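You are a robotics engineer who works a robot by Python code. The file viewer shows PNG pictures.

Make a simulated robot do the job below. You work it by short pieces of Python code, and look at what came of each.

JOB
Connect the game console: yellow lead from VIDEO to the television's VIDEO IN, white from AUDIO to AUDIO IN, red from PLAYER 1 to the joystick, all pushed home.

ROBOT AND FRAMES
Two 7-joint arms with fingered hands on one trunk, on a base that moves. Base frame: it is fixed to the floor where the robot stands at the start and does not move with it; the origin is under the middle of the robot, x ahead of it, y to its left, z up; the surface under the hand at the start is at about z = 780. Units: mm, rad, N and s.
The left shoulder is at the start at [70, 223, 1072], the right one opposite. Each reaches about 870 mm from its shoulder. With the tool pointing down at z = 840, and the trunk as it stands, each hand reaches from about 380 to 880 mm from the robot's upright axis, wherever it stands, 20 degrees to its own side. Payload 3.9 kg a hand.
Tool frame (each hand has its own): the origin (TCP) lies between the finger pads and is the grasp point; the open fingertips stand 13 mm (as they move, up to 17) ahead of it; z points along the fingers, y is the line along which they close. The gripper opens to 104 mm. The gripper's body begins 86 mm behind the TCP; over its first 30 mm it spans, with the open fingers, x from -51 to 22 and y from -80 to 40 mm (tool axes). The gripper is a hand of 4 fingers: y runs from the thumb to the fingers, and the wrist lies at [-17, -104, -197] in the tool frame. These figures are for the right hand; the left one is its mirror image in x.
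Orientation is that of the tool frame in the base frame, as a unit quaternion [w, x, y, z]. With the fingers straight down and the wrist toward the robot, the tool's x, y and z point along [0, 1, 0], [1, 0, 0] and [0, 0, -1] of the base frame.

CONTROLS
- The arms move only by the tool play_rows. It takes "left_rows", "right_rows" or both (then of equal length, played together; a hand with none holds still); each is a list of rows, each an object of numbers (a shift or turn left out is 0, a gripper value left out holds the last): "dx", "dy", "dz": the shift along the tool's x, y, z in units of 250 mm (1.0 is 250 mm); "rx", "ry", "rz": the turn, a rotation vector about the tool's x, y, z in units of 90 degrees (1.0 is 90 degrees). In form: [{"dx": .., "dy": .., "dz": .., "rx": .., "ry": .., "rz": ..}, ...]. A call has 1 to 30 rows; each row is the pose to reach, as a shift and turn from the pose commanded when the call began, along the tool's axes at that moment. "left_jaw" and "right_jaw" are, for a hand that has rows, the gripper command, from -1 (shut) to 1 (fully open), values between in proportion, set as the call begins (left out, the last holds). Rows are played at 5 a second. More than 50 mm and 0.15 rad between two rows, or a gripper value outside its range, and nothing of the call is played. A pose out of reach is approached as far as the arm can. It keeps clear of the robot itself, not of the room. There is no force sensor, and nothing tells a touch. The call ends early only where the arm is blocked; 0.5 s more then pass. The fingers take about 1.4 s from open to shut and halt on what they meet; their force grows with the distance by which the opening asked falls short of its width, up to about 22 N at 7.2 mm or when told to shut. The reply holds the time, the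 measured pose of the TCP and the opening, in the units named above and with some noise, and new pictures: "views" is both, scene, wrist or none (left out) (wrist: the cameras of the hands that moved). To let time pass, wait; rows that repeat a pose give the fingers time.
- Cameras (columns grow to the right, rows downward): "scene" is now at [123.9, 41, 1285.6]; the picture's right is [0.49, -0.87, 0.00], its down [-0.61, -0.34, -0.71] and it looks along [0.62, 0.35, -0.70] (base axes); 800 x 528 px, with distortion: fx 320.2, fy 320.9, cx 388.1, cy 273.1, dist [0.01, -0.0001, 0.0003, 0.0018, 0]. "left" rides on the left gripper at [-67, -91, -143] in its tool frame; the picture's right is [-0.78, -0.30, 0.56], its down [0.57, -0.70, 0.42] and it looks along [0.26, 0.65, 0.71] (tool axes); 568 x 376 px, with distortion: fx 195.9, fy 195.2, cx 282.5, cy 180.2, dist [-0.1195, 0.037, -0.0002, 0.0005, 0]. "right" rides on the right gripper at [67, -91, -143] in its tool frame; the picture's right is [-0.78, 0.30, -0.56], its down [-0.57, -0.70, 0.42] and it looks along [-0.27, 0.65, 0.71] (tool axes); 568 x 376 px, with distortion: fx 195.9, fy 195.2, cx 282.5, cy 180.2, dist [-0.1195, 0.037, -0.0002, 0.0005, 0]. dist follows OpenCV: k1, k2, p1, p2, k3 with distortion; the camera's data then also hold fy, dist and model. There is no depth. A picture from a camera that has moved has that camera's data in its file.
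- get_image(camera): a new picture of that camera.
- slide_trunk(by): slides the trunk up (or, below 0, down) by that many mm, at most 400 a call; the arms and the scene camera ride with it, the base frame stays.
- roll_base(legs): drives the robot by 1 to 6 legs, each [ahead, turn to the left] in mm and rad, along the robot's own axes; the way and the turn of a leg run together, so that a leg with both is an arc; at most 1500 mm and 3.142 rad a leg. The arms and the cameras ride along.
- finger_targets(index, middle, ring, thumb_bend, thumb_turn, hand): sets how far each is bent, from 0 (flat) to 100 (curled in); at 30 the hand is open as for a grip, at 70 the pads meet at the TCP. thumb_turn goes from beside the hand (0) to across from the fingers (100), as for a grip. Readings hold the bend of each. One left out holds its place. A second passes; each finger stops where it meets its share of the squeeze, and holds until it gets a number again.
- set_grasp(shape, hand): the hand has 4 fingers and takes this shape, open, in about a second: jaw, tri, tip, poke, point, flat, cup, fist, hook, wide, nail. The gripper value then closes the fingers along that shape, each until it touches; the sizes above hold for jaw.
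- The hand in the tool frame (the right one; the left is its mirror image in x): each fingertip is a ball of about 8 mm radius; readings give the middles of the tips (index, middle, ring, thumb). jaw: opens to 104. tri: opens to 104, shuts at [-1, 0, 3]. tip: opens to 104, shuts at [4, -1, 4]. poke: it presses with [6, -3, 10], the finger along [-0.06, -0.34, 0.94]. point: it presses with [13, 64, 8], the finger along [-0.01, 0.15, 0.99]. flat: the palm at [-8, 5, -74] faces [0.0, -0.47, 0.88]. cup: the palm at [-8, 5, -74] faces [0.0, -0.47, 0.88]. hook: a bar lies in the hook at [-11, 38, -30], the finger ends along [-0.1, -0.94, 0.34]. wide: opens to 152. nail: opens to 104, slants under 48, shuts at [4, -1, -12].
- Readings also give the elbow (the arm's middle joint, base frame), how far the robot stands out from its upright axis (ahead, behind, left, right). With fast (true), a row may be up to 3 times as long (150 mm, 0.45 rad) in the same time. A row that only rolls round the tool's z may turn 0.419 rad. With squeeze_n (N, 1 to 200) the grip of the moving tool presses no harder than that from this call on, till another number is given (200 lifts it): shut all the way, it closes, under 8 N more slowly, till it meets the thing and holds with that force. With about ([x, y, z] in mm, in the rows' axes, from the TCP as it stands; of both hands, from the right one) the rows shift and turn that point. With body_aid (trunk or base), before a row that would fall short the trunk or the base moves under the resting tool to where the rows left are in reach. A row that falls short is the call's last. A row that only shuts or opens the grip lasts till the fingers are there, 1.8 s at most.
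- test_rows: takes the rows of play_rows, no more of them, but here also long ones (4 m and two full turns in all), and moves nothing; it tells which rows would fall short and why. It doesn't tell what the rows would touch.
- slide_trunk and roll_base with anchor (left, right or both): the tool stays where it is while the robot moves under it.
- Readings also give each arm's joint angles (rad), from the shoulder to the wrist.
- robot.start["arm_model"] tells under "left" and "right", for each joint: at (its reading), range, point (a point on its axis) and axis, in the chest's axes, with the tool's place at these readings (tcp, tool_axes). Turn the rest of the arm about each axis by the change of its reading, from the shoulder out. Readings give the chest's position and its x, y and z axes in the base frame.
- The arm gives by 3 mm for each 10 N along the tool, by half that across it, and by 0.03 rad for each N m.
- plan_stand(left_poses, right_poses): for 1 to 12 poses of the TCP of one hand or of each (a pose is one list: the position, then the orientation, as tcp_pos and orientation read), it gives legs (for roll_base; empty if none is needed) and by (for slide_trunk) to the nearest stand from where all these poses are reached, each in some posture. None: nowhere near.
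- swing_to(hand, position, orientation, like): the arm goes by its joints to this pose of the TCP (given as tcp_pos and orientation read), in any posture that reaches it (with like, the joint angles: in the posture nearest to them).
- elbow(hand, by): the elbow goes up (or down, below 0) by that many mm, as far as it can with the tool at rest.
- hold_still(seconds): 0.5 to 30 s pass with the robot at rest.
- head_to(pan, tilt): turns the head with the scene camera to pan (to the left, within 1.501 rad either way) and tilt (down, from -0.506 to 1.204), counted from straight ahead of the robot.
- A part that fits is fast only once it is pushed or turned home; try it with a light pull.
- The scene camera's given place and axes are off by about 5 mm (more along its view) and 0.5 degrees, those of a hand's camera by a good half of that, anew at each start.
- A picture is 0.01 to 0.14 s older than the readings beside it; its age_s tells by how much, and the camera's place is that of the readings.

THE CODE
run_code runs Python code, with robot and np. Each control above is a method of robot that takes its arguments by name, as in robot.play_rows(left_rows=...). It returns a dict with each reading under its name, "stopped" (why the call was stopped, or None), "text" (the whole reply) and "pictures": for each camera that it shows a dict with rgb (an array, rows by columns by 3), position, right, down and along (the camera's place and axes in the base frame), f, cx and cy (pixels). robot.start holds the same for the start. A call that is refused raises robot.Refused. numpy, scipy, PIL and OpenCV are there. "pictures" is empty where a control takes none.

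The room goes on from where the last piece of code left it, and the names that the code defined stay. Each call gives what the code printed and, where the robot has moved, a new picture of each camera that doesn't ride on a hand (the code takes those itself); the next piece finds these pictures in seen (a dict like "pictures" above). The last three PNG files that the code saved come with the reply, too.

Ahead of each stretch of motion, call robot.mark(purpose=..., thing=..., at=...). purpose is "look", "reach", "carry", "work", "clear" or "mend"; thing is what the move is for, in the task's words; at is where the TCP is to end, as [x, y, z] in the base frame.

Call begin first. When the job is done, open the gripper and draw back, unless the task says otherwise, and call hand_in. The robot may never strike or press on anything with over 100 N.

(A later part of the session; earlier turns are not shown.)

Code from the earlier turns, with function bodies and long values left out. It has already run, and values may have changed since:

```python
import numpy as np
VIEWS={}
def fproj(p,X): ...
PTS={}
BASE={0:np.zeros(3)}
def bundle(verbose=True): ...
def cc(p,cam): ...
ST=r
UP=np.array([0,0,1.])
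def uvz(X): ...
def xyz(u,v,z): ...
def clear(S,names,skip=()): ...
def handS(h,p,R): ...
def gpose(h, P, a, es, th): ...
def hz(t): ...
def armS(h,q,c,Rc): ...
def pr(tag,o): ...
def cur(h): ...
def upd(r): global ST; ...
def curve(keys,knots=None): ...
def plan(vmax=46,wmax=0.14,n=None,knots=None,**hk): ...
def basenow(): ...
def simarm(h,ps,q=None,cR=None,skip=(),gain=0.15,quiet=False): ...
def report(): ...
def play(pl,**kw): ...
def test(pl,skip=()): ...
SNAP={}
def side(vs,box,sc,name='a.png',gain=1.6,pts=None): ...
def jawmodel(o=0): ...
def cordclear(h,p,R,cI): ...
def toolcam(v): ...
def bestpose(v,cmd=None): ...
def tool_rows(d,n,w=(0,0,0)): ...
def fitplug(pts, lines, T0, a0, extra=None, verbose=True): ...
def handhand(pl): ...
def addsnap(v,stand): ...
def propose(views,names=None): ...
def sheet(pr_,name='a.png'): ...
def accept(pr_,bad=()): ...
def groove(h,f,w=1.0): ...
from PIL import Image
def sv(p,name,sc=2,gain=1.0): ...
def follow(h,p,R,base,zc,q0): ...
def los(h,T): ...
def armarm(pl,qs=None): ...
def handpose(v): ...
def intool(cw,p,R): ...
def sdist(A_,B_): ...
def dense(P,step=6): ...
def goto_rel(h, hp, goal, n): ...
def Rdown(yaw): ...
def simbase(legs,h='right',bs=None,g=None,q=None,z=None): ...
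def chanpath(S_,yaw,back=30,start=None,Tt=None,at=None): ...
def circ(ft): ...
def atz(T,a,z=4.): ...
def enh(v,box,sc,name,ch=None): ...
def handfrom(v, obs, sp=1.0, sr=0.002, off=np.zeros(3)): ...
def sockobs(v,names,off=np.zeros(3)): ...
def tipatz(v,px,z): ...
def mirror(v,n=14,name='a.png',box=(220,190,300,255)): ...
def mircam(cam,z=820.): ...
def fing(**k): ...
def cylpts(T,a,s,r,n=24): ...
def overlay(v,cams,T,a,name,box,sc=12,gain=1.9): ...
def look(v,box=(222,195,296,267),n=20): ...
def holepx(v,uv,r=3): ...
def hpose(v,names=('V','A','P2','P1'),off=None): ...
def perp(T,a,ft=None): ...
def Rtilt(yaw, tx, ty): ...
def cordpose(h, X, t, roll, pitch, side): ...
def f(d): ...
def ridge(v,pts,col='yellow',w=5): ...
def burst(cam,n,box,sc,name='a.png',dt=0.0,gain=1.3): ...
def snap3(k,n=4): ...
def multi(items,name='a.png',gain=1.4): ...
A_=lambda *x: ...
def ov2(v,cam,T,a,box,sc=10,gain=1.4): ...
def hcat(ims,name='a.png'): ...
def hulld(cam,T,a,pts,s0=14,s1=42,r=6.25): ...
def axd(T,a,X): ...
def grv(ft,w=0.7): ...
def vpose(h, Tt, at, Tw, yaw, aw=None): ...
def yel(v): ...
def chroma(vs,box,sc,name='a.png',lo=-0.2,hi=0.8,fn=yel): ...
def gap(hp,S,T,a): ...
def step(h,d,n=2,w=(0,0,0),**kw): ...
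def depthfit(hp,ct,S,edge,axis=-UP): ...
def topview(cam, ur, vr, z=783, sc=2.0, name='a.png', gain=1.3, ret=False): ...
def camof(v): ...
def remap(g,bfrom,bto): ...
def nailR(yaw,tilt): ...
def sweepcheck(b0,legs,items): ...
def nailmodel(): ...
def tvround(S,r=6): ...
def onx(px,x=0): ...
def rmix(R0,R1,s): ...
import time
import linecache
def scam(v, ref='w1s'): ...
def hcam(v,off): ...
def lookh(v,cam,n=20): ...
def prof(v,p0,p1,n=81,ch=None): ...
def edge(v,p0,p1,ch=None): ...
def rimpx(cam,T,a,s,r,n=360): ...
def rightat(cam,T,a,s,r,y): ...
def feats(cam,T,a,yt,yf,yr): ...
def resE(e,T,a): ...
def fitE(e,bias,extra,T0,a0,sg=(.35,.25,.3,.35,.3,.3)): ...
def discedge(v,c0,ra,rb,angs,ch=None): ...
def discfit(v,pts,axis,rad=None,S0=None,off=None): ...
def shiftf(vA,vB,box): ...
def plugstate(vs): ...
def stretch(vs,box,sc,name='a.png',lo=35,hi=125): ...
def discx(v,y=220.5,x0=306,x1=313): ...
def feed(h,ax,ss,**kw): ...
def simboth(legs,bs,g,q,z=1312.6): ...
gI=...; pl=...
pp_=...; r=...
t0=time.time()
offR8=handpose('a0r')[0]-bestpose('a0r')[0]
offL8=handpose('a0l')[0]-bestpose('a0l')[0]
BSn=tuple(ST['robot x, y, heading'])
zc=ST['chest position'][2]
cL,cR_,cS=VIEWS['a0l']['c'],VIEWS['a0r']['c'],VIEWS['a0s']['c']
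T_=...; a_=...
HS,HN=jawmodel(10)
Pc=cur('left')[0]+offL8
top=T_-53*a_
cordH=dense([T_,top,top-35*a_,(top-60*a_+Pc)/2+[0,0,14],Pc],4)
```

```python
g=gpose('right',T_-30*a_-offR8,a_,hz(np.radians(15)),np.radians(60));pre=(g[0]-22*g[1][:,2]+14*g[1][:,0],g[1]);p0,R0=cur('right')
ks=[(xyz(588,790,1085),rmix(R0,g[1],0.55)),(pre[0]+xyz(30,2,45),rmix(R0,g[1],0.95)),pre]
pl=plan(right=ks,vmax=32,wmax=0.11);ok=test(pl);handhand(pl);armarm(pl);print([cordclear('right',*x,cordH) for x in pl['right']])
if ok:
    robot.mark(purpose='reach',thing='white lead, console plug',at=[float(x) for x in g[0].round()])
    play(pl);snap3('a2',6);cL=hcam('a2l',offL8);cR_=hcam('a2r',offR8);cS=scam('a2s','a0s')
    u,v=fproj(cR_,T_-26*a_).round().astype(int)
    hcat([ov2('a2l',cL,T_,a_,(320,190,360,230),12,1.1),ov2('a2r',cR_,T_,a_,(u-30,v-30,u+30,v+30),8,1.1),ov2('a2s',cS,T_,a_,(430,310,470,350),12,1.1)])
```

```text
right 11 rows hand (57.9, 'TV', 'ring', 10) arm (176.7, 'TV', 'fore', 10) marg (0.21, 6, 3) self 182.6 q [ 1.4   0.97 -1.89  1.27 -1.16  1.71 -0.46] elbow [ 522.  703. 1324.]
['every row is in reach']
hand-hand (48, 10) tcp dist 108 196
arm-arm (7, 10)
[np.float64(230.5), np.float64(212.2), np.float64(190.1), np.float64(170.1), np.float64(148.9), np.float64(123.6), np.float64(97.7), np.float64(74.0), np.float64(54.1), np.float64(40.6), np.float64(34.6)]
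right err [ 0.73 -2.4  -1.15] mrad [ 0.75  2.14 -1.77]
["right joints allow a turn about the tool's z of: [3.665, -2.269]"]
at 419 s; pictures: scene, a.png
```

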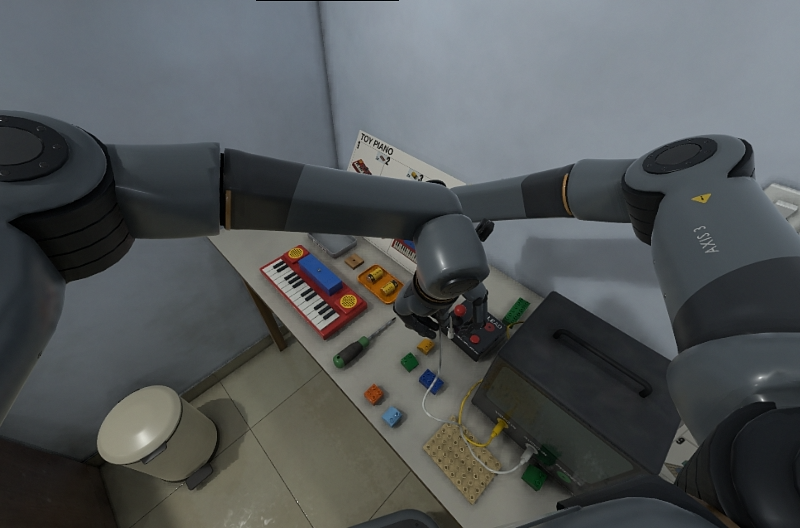

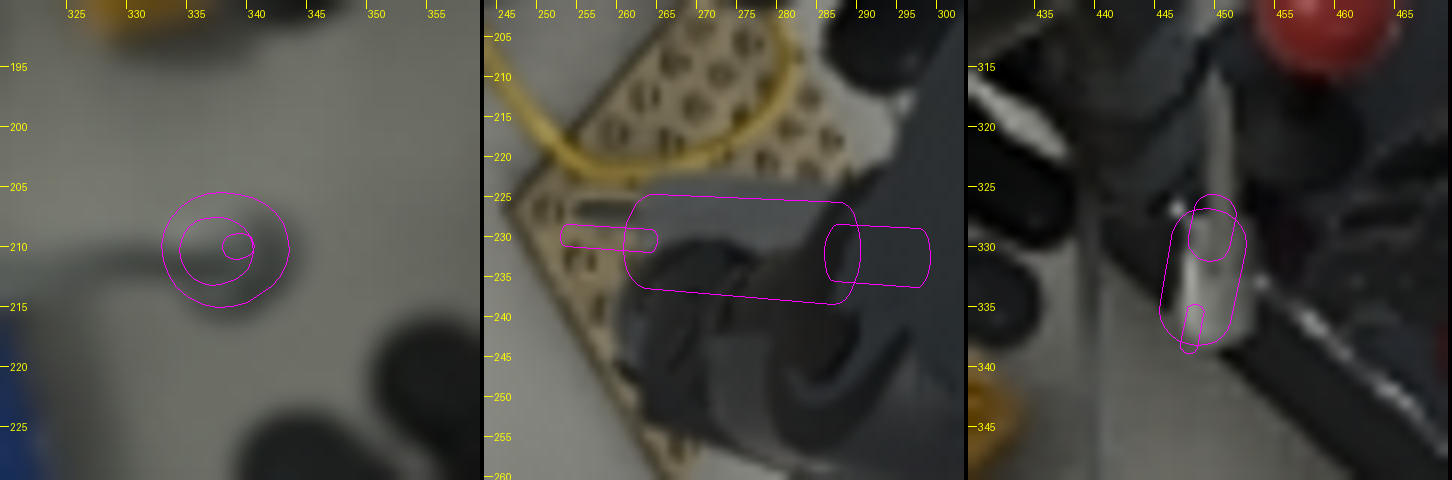

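```python
def near2(qs,gs,cR=None):
    c,Rc=cR or basenow();S={};N={}
    for h in qs:
        s,n,P=armS(h,np.array(qs[h]),c,Rc);S[h]=np.vstack([s[3:],handS(h,*gs[h])]);N[h]=np.r_[np.array(n)[3:],HN]
    D=np.linalg.norm(S['left'][:,None,:3]-S['right'][None,:,:3],axis=2)-S['left'][:,3:4]-S['right'][None,:,3];i,j=np.unravel_index(D.argmin(),D.shape)
    return round(D.min()),str(N['left'][i]),str(N['right'][j]),uvz(S['left'][i,:3]).round().tolist(),S['left'][i,3],uvz(S['right'][j,:3]).round().tolist(),S['right'][j,3]
qs={h:np.array(ST[h+'_joint angles']) for h in('left','right')};print(qs,ST['right_elbow'])
print(near2(qs,{h:cur(h) for h in qs}))
qg=simarm('right',[g],qs['right'],quiet=True);print(near2(dict(left=qs['left'],right=qg),dict(left=cur('left'),right=g)))
for e in follow('right',*g,BSn,zc,qg)[::6]: print(e['q'].round(2),e['elbow'],near2(dict(left=qs['left'],right=e['q']),dict(left=cur('left'),right=g))[:3])
multi([('a2l',(0,0,568,376),2,None)],'a.png',1.3);multi([('a2r',(245,210,300,250),16,None),('a2l',(325,198,352,225),20,None)],'b.png',1.3)
```

```text
{'left': array([ 1.78,  0.27, -1.63,  1.5 , -1.63,  1.24, -0.7 ]), 'right': array([ 1.38,  0.97, -1.87,  1.28, -1.18,  1.71, -0.45])} [524.4, 704.8, 1326.0]
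(7, 'cam', 'fore', [487.0, 813.0, 1227.0], np.float64(18.0), [561.0, 824.0, 1218.0], np.float64(51.0))
(-3, 'cam', 'fore', [487.0, 813.0, 1227.0], np.float64(18.0), [549.0, 823.0, 1208.0], np.float64(51.0))
[ 1.51  0.9  -2.11  1.33 -1.01  1.57 -0.45] [ 512.  721. 1343.] (-10, 'cam', 'fore')
[ 1.58  0.86 -2.23  1.33 -0.93  1.52 -0.48] [ 503.  731. 1357.] (-11, 'cam', 'fore')
[ 1.65  0.82 -2.35  1.34 -0.84  1.47 -0.52] [ 493.  741. 1370.] (-12, 'cam', 'fore')
[ 1.71  0.77 -2.47  1.35 -0.74  1.42 -0.56] [ 481.  752. 1382.] (-13, 'cam', 'fore')
at 419 s; pictures: a.png, b.png
```

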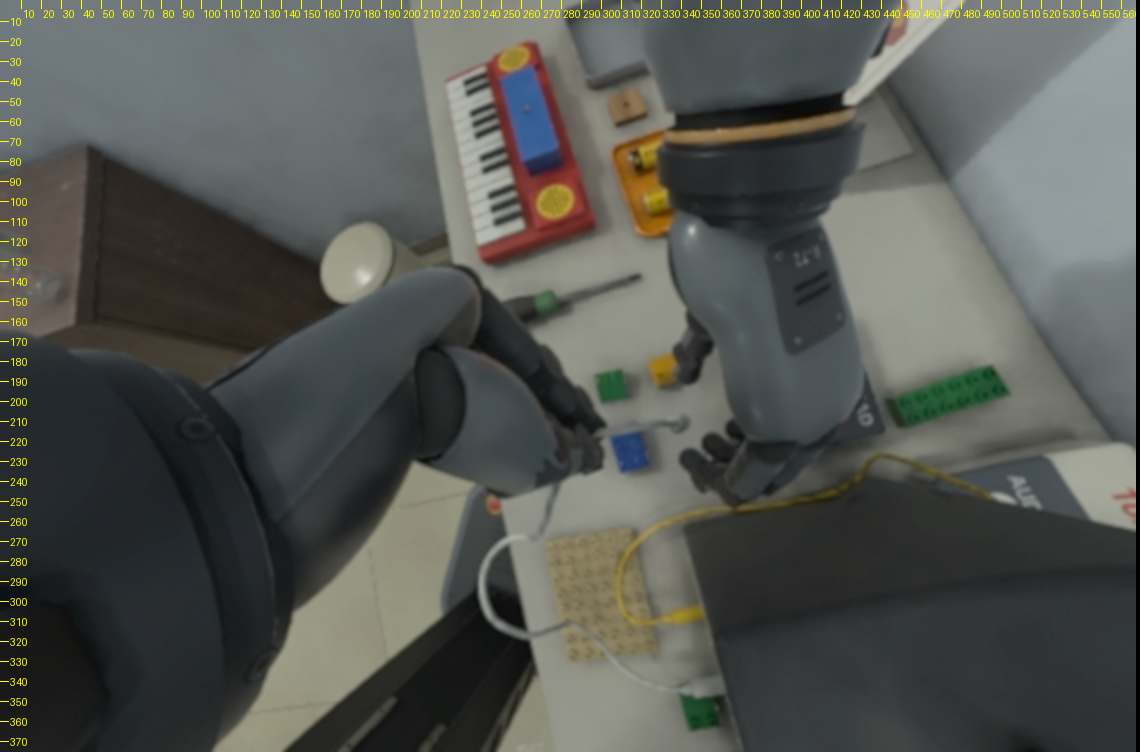

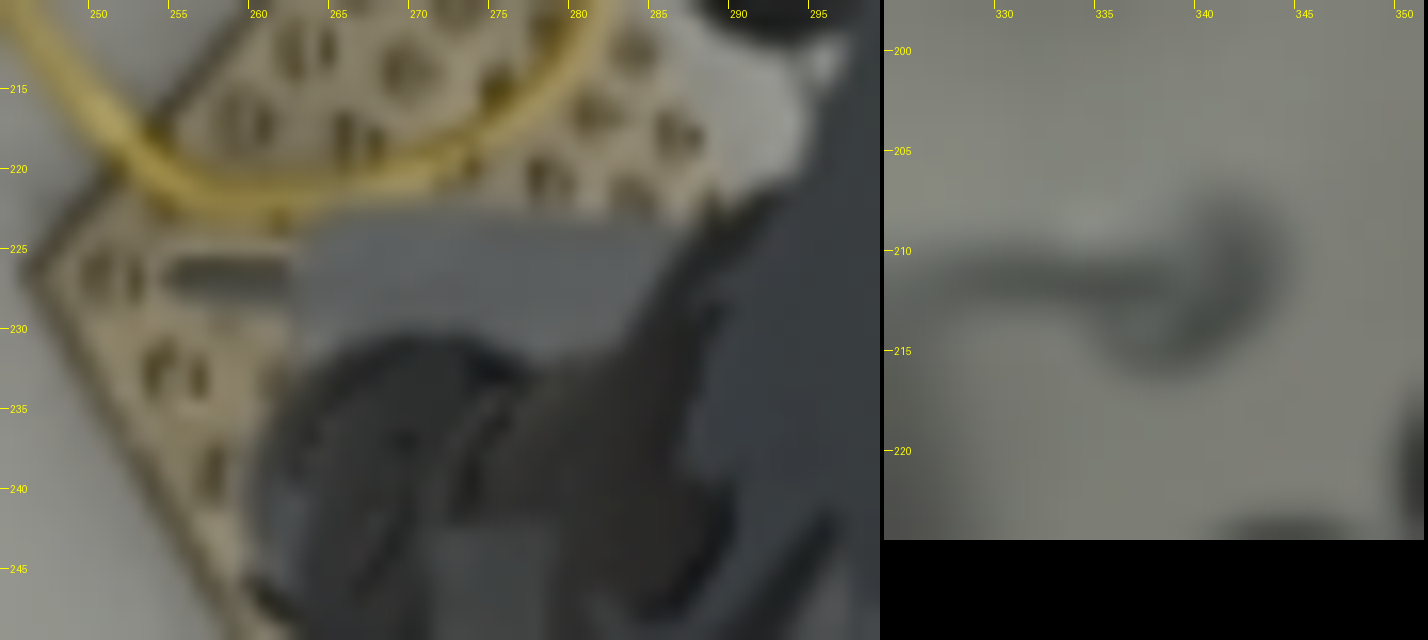

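```python
T2,a2=fitplug([(cL,42,(339,211),.5),(cL,14,(339,211),0.9),(cR_,0,(255.2,226.7),.5),(cR_,14,(264.7,227.7),.7),(cS,14,(449.9,336.0),.6),(cS,42,(450.3,330.3),.7)],[(cR_,(260,227.1),.3),(cR_,(282,229.3),.6)],T_,a_)
bp=bestpose('a2r');hp=(bp[0]+offR8,bp[1]);print(uvz(T2),uvz(a2),'in tool',hp[1].T@(T2-30*a2-hp[0]),hp[1].T@a2)
for yaw in (5,15,25):
  for th in (50,54,57):
    g=gpose('right',T2-30*a2-offR8,a2,hz(np.radians(yaw)),np.radians(th));qg=simarm('right',[g],qs['right'],quiet=True);print(yaw,th,qg.round(2),near2(dict(left=qs['left'],right=qg),dict(left=cur('left'),right=g))[:3],clear(handS('right',*g),HN))
```

```text
tip [439.37 857.32 909.38] a [ 0.13 -0.04 -0.99] res [ 0.1  0.2  1.8  1.1 -0.4 -0.1  0.5  0.2  0.1  0.3  0.3 -0.7 -0.4 -0.7] sd [0.67 0.86 0.88 0.87 1.83]
[504.02 820.98 909.38] [ 0.12 -0.04 -0.99] in tool [-13.61   0.05  23.34] [0.49 0.06 0.87]
5 50 [ 1.28  0.94 -1.85  1.15 -1.    1.76 -0.48] (29, 'cam', 'fore') (52.2, 'TV', 'mid')
5 54 [ 1.3   0.95 -1.85  1.2  -1.03  1.73 -0.41] (24, 'cam', 'fore') (52.0, 'TV', 'mid')
5 57 [ 1.31  0.96 -1.86  1.24 -1.06  1.71 -0.36] (17, 'cam', 'fore') (51.9, 'TV', 'mid')
15 50 [ 1.31  0.87 -1.88  1.12 -1.08  1.82 -0.59] (10, 'cam', 'fore') (55.0, 'TV', 'mid')
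15 54 [ 1.33  0.89 -1.88  1.18 -1.11  1.78 -0.51] (6, 'cam', 'fore') (54.2, 'TV', 'ring')
15 57 [ 1.34  0.9  -1.88  1.22 -1.14  1.76 -0.46] (3, 'cam', 'fore') (53.5, 'TV', 'ring')
25 50 [ 1.34  0.82 -1.9   1.11 -1.16  1.85 -0.69] (-6, 'cam', 'fore') (56.6, 'TV', 'ring')
25 54 [ 1.36  0.84 -1.9   1.17 -1.19  1.82 -0.62] (-11, 'cam', 'fore') (55.2, 'TV', 'ring')
25 57 [ 1.37  0.85 -1.9   1.22 -1.22  1.79 -0.57] (-14, 'cam', 'fore') (54.1, 'TV', 'ring')
at 419 s; pictures: none, as the robot has not moved
```

```python
g=gpose('right',T2-30*a2,a2,hz(np.radians(3)),np.radians(57));g=(g[0]+g[1]@A_(1.3,-0.2,0),g[1])
plugS=np.c_[np.linspace(T2,T2-53*a2,12),np.full(12,6.3)];cv=curve([hp,g]);print([round(sdist(handS('right',*cv(s)),plugS),1) for s in np.linspace(0,1,7)])
r=goto_rel('right',hp,g,5);snap3('a3',6);cL=hcam('a3l',offL8);cR_=hcam('a3r',offR8);cS=scam('a3s','a0s')
bp=bestpose('a3r');hp=(bp[0]+offR8,bp[1]);print('in tool',hp[1].T@(T2-30*a2-hp[0]),hp[1].T@a2,ST['right_fingertips'])
hcat([ov2('a3l',cL,T2,a2,(320,190,360,230),12,1.1),ov2('a3r',cR_,T2,a2,(245,190,305,250),8,1.1),ov2('a3s',cS,T2,a2,(430,310,470,350),12,1.1)])
qs={h:np.array(ST[h+'_joint angles']) for h in('left','right')};print(near2(qs,{h:cur(h) for h in qs})[:3])
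```

```text
[8.0, 7.5, 7.9, 8.5, 8.4, 9.1, 9.4]
in tool [0.33 4.16 0.67] [ 0.54 -0.01  0.84] [[9.1, 23.4, 3.9], [-10.7, 23.1, 3.9], [-31.0, 23.1, 1.0], [-0.8, -23.5, 2.2]]
(19, 'cam', 'fore')
at 420 s; pictures: scene, a.png
```

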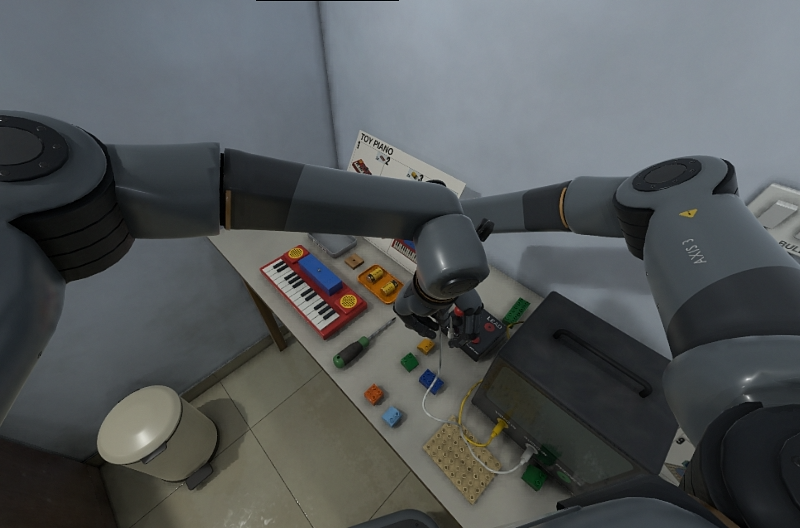

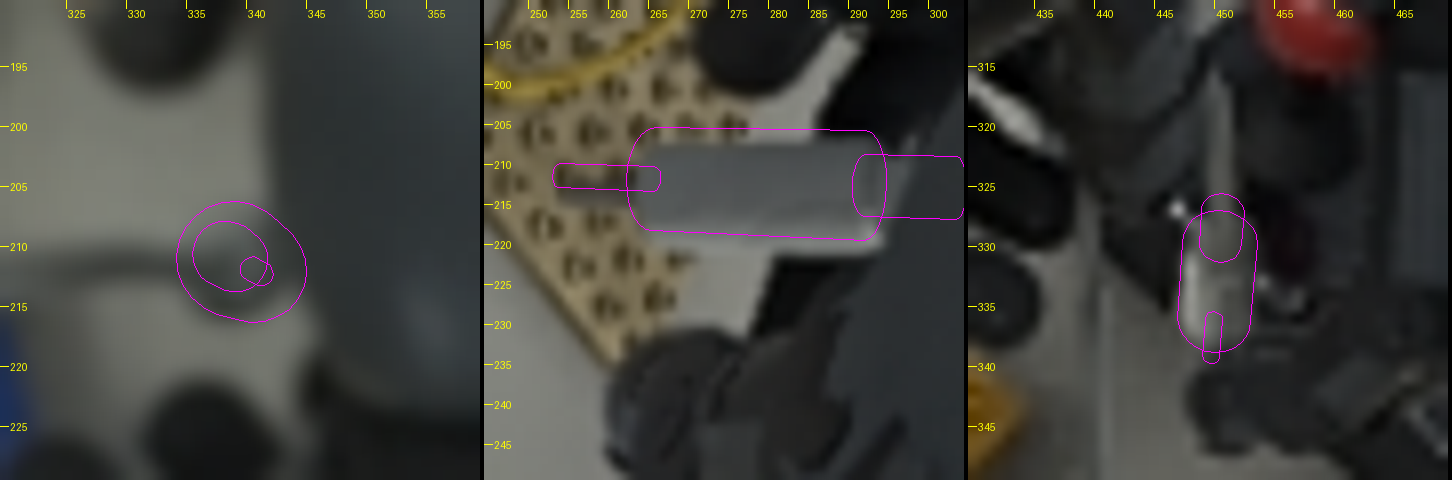

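```python
tcR=toolcam('a3r');cLr=intool(cL,*hp);ft=np.array(ST['right_fingertips'])
print(fproj(cLr,ft).round(1))
Tt,at=fitplug([(cLr,42,(338.6,211),.6),(cLr,14,(338.8,211),1.0),(tcR,0,(253.7,213.2),.5),(tcR,14,(265,213.7),.7),(tcR,42,(291.3,214.5),.8)],[(tcR,(259,213.4),.3),(tcR,(283,214.3),.3)],hp[1].T@(T2-hp[0]),hp[1].T@a2,lambda T,a:(a-hp[1].T@a2)/0.04)
print('point30',Tt-30*at)
multi([('a3l',(310,180,360,240),14,fproj(cLr,np.vstack([ft,Tt-30*at])))],'a.png',1.3);Image.fromarray(ov2('a3r',tcR,Tt,at,(245,195,305,235),16,1.2)).save('b.png')
```

```text
[[349.  223.8]
 [336.5 227.5]
 [323.9 231.5]
 [331.7 193.1]]
tip [15.67  2.86 27.49] a [ 0.53 -0.01  0.85] res [-1.  -0.7  0.6  0.6 -0.3  0.1  0.3 -0.1  0.  -0.1 -0.1  0.4 -0.2  0.   0.2] sd [0.52 0.64 0.96 1.35 0.69]
point30 [-0.26  3.02  2.07]
at 420 s; pictures: a.png, b.png
```

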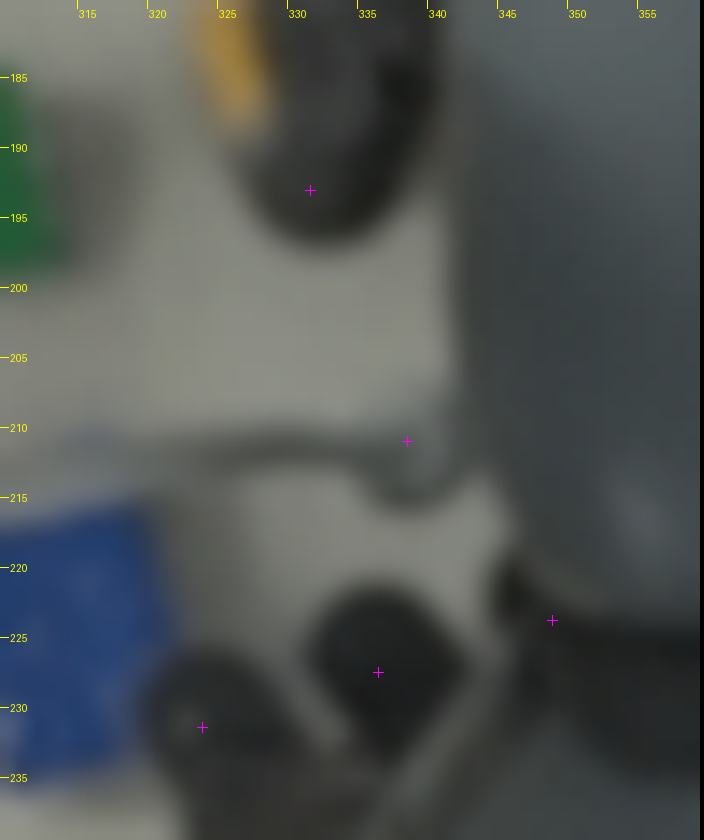

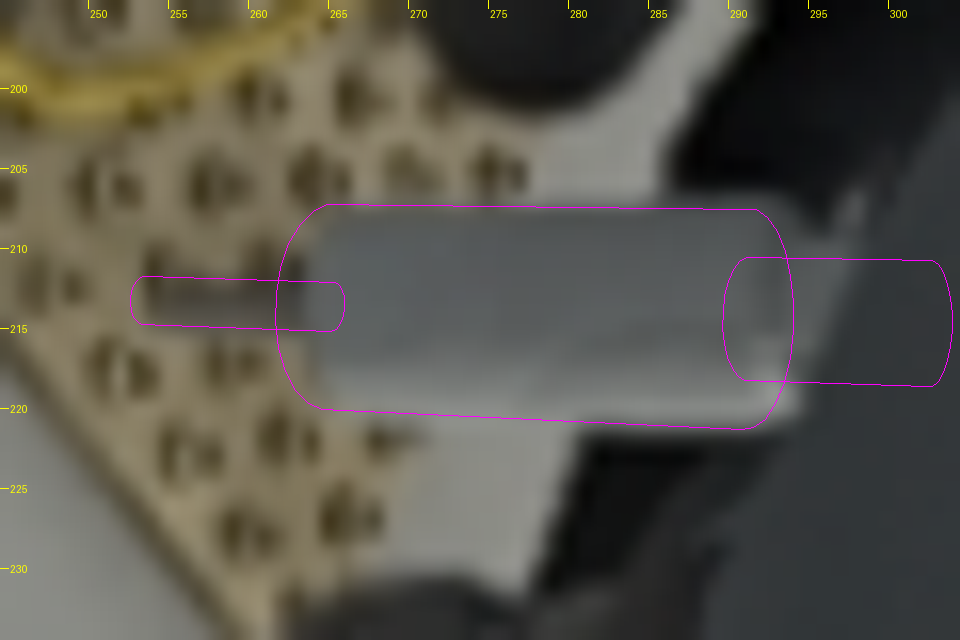

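```python
d=A_(-1.1,1.0,-1.8)
r=upd(robot.play_rows(right_rows=tool_rows(d,1)*5,right_jaw=-1,squeeze_n=7));print(r['stopped'],ST['right_fingertips'],ST['right_width'],ST['right_bend'],ST['left_fingertips'])
snap3('a4',6)
multi([('a4l',(310,180,360,240),10,None),('a4r',(245,190,305,250),10,None)],'a.png',1.4)
```

```text
None [[7.4, 8.5, 4.1], [-10.9, 8.2, 3.8], [-30.5, 3.8, 0.7], [-0.5, -16.1, 2.4]] 6.1 [68.0, 70.0, 71.0, 65.0, 100.0] [[-7.6, 3.0, 4.4], [10.7, 5.3, 4.1], [28.9, 0.5, -0.4], [0.5, -6.9, 3.7]]
at 422 s; pictures: scene, a.png
```

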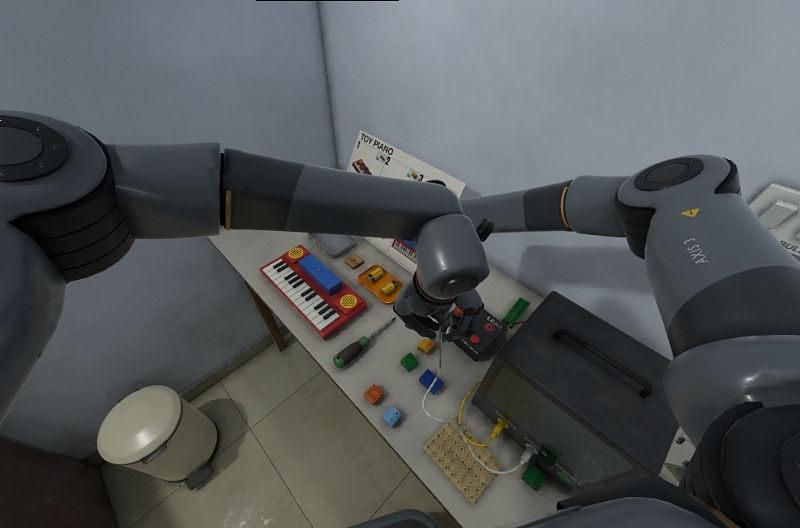

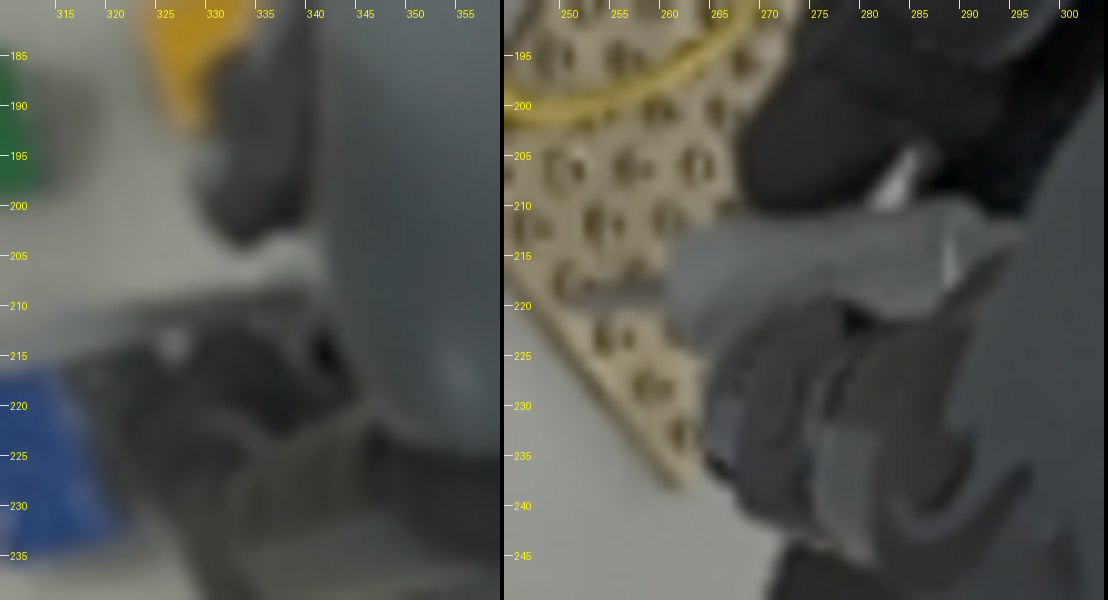

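```python
r=upd(robot.play_rows(right_rows=[{}],right_jaw=-1,squeeze_n=13));print(r['stopped'],ST['right_fingertips'],ST['right_width'],ST['right_bend'],ST['left_fingertips'])
lookh('a5r','right',12)
side(['a3r','a4r','a5r'],(245,197,303,237),9,'a.png',1.4)
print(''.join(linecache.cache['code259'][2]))
```

```text
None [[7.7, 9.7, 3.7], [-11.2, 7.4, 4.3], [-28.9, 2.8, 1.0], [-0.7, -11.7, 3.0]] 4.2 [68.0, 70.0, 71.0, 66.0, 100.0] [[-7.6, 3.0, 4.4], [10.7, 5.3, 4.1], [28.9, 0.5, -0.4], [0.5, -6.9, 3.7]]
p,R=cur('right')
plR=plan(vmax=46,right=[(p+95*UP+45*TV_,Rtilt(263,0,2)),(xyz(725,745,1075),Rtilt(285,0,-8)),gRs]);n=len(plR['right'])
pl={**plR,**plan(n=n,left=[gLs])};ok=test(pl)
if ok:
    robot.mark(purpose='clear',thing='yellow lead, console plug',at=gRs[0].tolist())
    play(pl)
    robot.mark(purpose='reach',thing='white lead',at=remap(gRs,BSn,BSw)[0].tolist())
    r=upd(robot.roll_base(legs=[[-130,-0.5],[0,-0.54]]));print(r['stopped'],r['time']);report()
at 423 s; pictures: scene, a.png
```

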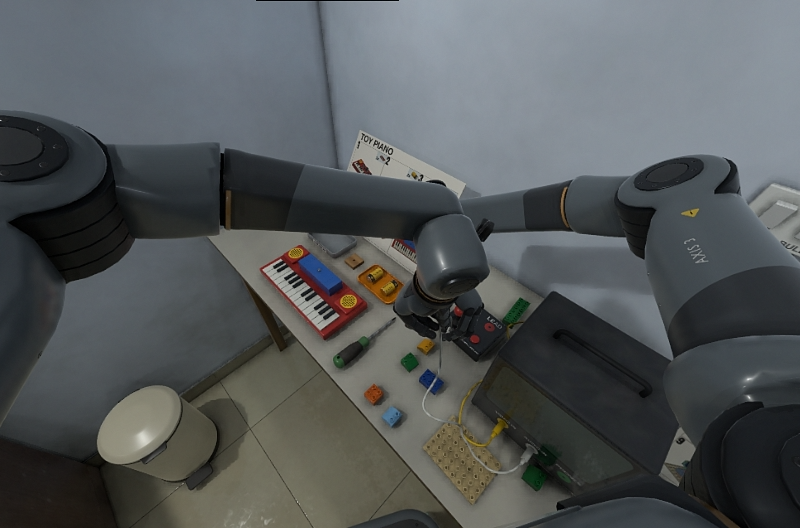

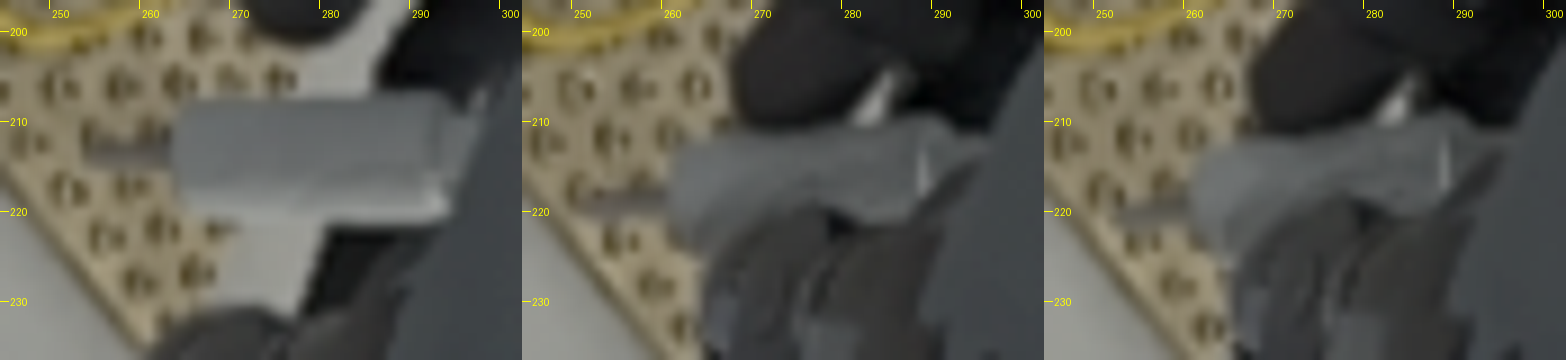

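```python
ex=groove('right',np.array(ST['right_fingertips']));tcR=toolcam('a5r')
TB,aB_=fitplug([(tcR,0,(252.3,220.7),.7),(tcR,14,(263.6,219.2),.6),(tcR,42,(290.6,215.7),.6)],[(tcR,(257,220.1),.3)],A_(15,-2,29),A_(.5,-.1,.85),lambda T,a:list(ex(T,a))[:3])
print('th',np.degrees(np.arctan2(aB_[2],aB_[0])));Image.fromarray(ov2('a5r',tcR,TB,aB_,(245,200,303,237),16,1.3)).save('a.png')
HS,HN=jawmodel(0);SA=PTS['A'].copy();q0=np.array([1.2,0.86,-2.2,0.68,-1.2,1.45,-1.2])
for yaw in (292,298,304,310):
    g=vpose('right',TB,aB_,SA-offR8-14*UP,yaw);L_=g[1]@los('right',TB);gp=(g[0]+14*UP-25*L_,g[1]);print(yaw,clear(handS('right',*g),HN,('cons',)),clear(handS('right',*g),HN)[0],clear(handS('right',*gp),HN,('cons',)),uvz(L_).round(2),end='');pr('',follow('right',*g,BSn,zc,q0)[:1])
```

```text
tip [13.21 -4.18 29.26] a [ 0.47 -0.15  0.87] res [-0.4  0.1  0.7 -0.1 -0.4 -0.3  0.1  0.7 -0.6 -0.6] sd [0.73 0.85 1.14 2.16 1.09]
th 61.669097608672125
292 (25.6, 'wall', 'cam') 6.8 (15.6, 'wall', 'cam') [-0.4  -0.73 -0.56] (18.8, 'TV', 'fore') 151.8 0.06 4 [ 0.98  0.65 -2.48  0.1  -0.85  1.69 -1.42] [ 485.  692. 1178.]
298 (41.4, 'TV', 'ring') 6.8 (34.1, 'wall', 'cam') [-0.32 -0.77 -0.56] (30.9, 'TV', 'fore') 166.0 0.15 3 [ 1.1   0.74 -2.42  0.4  -1.01  1.56 -1.35] [ 503.  699. 1219.]
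304 (43.3, 'TV', 'ring') 6.8 (49.3, 'TV', 'ring') [-0.24 -0.79 -0.56] (32.7, 'TV', 'fore') 171.4 0.18 3 [ 1.16  0.79 -2.38  0.54 -1.13  1.49 -1.33] [ 510.  700. 1238.]
310 (40.7, 'TV', 'palm') 6.8 (49.2, 'TV', 'ring') [-0.16 -0.82 -0.56] (34.7, 'TV', 'fore') 174.5 0.16 3 [ 1.21  0.82 -2.4   0.67 -1.2   1.42 -1.32] [ 514.  702. 1254.]
at 423 s; pictures: a.png
```

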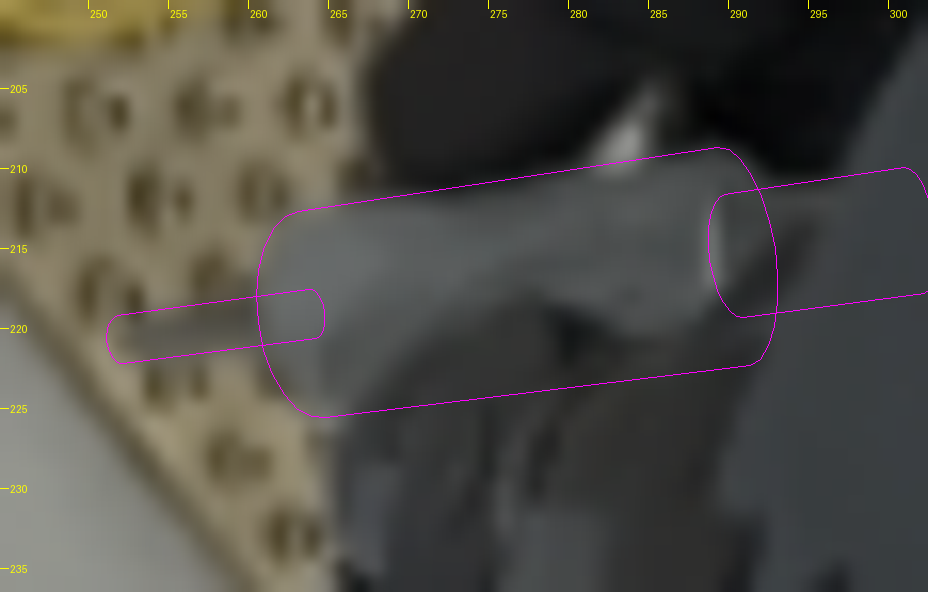

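```python
gI=vpose('right',TB,aB_,SA-offR8,312);LOS=gI[1]@los('right',TB);g1=(gI[0]-24*LOS+5*UP,gI[1]);p0,R0=cur('right');pL,RL=cur('left');print(uvz(p0),uvz(g1[0]))
ksR=[(xyz(545,815,975),rmix(R0,g1[1],0.15)),(xyz(635,802,975),rmix(R0,g1[1],0.5)),(xyz(712,772,930),rmix(R0,g1[1],0.88)),(xyz(742,728,890),g1[1]),g1]
plR=plan(right=ksR,vmax=28);n=len(plR['right'])
gLp=(pL+xyz(-35,22,55),RL)
plL=plan(left=[gLp],n=7)['left']
pl=dict(right=[(p0,R0)]*2+plR['right'],left=([(pL,RL)]+plL+[gLp]*n)[:n+2])
ok=test(pl);armarm(pl)
qq=simarm('right',pl['right'],quiet=True);ge=(gI[0]-14*UP,gI[1]);simarm('right',[gI,ge],qq)
```

```text
[500.62 827.24 941.9 ] [749.18 704.71 872.9 ]
right 19 rows hand (24.4, 'TV', 'ring', 11) arm (60.2, 'TV', 'fore', 18) marg (0.14, 6, 7) self 177.7 q [ 1.19  0.92 -2.06  0.73 -1.52  1.55 -1.31] elbow [ 524.  688. 1265.]
left 19 rows hand (87.0, 'TV', 'thumb', 0) arm (215.5, 'TV', 'fore', 0) marg (0.67, 2, 0) self 113.2 q [ 1.84  0.46 -1.58  1.67 -1.57  1.29 -0.73] elbow [   2.  990. 1415.]
['every row is in reach']
arm-arm (19, 0)
right 2 rows hand (6.8, 'cons', 'thumb', 1) arm (28.6, 'TV', 'fore', 1) marg (0.5, 3, 1) self 180.0 q [ 1.12  0.9  -2.06  0.69 -1.52  1.5  -1.3 ] elbow [ 521.  683. 1246.]
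at 423 s; pictures: scene
```

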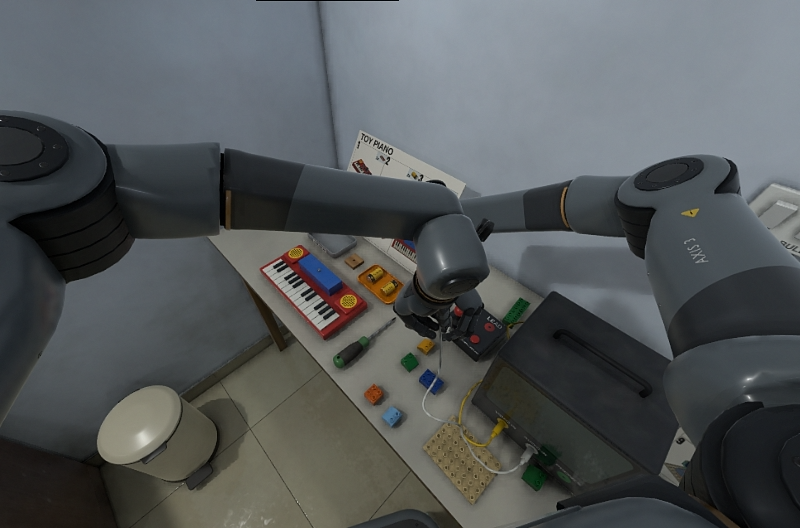

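```python
robot.mark(purpose='carry',thing="white lead to the console's AUDIO",at=[float(x) for x in g1[0].round()])
k=8;plA={h:pl[h][:k] for h in pl};print(uvz(plA['right'][-1][0]))
gA_=(xyz(560,815,975),rmix(R0,g1[1],0.2))
plA=dict(left=[(pL,RL)]+plL,right=[(p0,R0)]*3+plan(right=[gA_],n=5)['right'])
r=play(plA,left_jaw=-0.3);print(ST['right_fingertips'],ST['left_fingertips'])
snap3('a6',4);sv(SNAP['a6l']['p'],'a.png',2,1.2);multi([('a6s',(380,280,560,500),4,None),('a6r',(245,197,303,237),10,None)],'b.png',1.3)
```

```text
[603.63 806.86 975.  ]
left err [-1.61  2.06  0.8 ] mrad [ 0. -0.  0.]
right err [-2.25 -2.36  1.5 ] mrad [3.88 6.84 2.4 ]
["left joints allow a turn about the tool's z of: [4.014, -6.283]", "right joints allow a turn about the tool's z of: [3.665, -2.443]"]
[[7.7, 9.7, 3.7], [-10.0, 6.2, 3.9], [-29.9, 2.4, 1.4], [-0.1, -13.7, 2.1]] [[-8.6, 25.7, 3.6], [11.1, 26.4, 3.7], [31.7, 25.9, -0.3], [-0.7, -27.0, 3.2]]
at 426 s; pictures: scene, a.png, b.png
```

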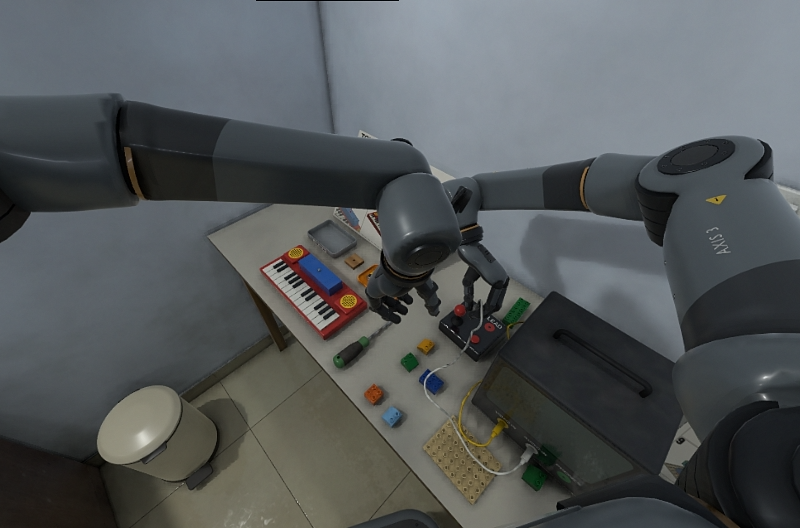

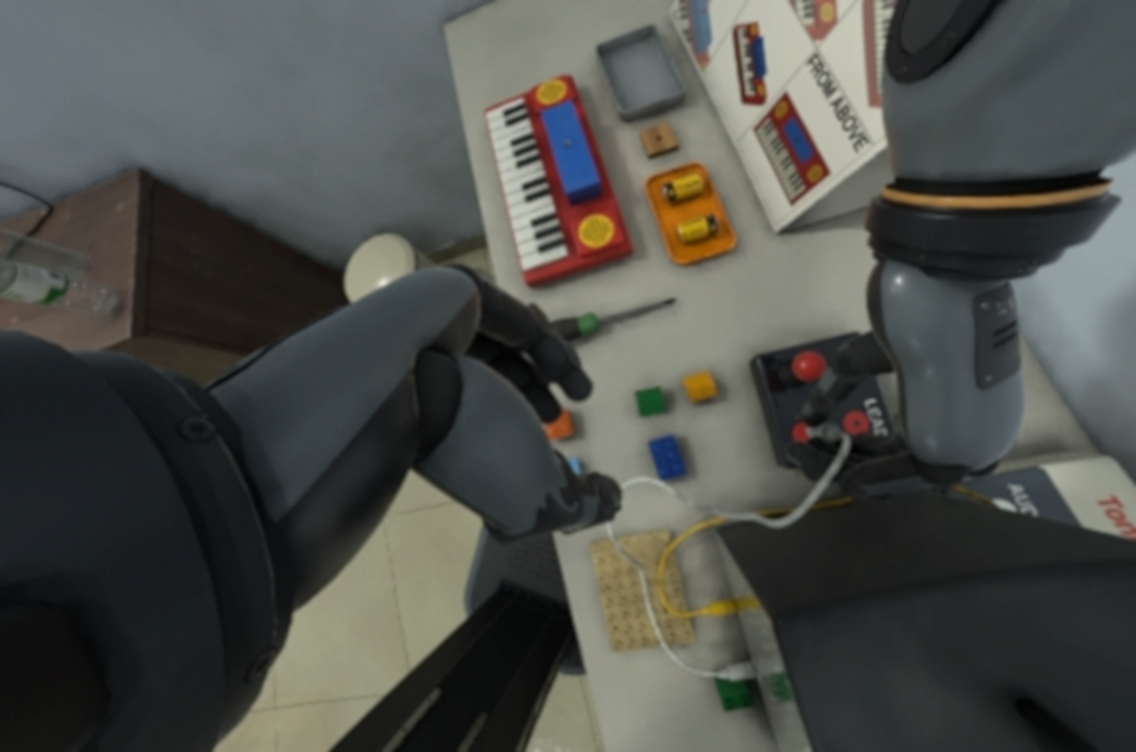

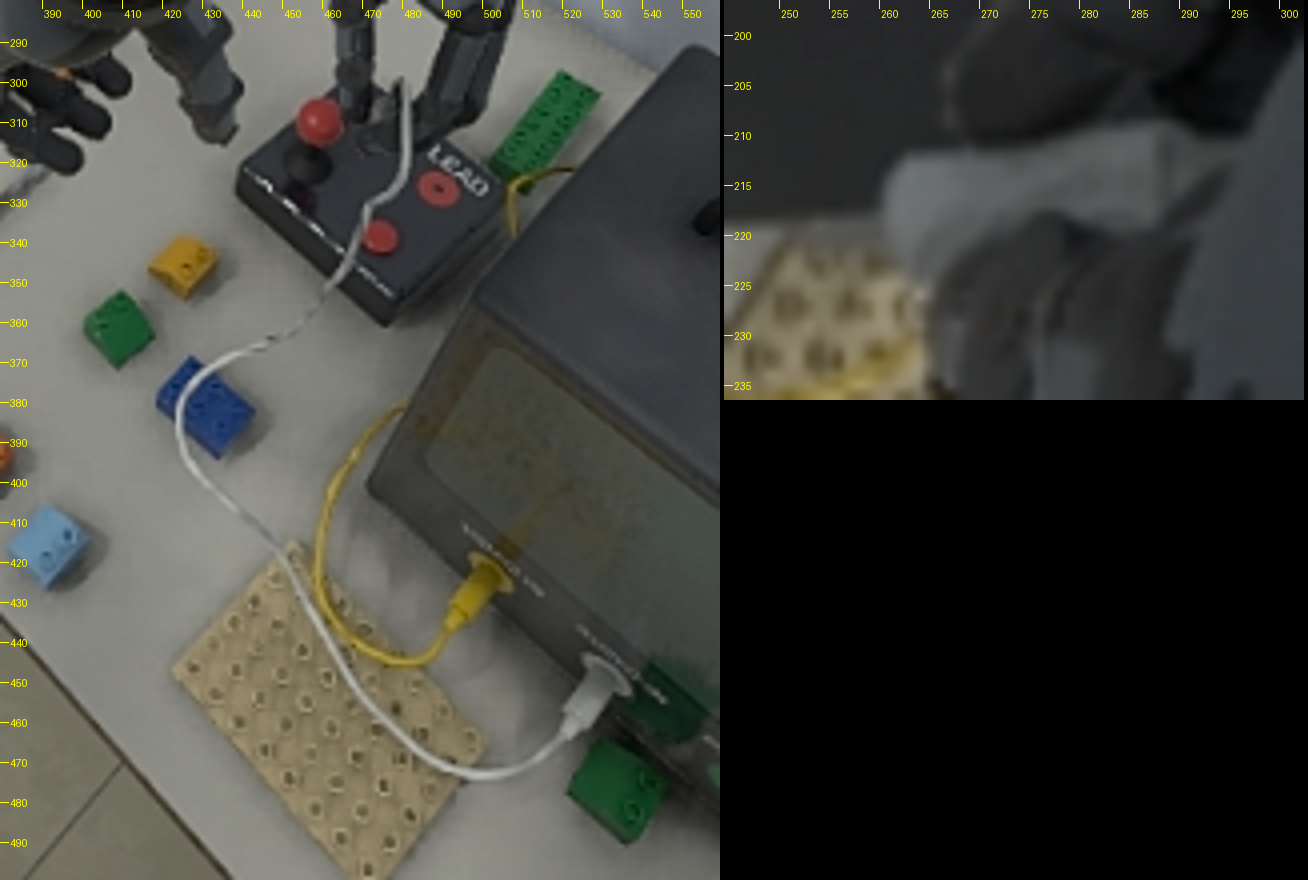

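```python
p0,R0=cur('right');gM=(xyz(728,758,915),rmix(R0,g1[1],0.95))
ksR=[(xyz(640,803,972),rmix(R0,g1[1],0.42)),(xyz(705,782,938),rmix(R0,g1[1],0.8)),gM]
pl=plan(right=ksR,vmax=26);ok=test(pl)
if ok:
    r=play(pl);print(ST['right_fingertips']);report()
    snap3('a7',4);sv(SNAP['a7r']['p'],'a.png',2,1.3);multi([('a7s',(400,280,580,500),4,None),('a7l',(280,180,500,360),4,None)],'b.png',1.3)
```

```text
right 11 rows hand (27.5, 'TV', 'ring', 8) arm (116.3, 'TV', 'fore', 10) marg (0.14, 6, 2) self 176.5 q [ 1.28  0.87 -2.04  0.72 -1.5   1.68 -1.29] elbow [ 515.  710. 1283.]
['every row is in reach']
right err [ 1.97 -1.85 -1.1 ] mrad [-5.69 -3.94 -4.07]
["right joints allow a turn about the tool's z of: [0.349, -1.745]"]
[[7.7, 9.7, 3.7], [-10.0, 6.2, 3.9], [-29.9, 2.4, 1.4], [-0.1, -13.7, 2.1]]
left [ 343.3  878.6 1094.4] w 35.6 q [ 1.83  0.47 -1.58  1.67 -1.58  1.29 -0.73] elbow [-0.5, 993.8, 1414.2] arm (283.3, 'TV', 'fore') hand (144.3, 'TV', 'thumb')
right [669.5 809.9 913.9] w 4.2 q [ 1.27  0.87 -2.02  0.71 -1.52  1.69 -1.29] elbow [515.0, 708.3, 1279.2] arm (115.3, 'TV', 'fore') hand (30.3, 'TV', 'ring')
t 428.6 chest [36.0, 566.8, 1311.6] [38.6, 565.5, 1.131]
at 429 s; pictures: scene, a.png, b.png
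```

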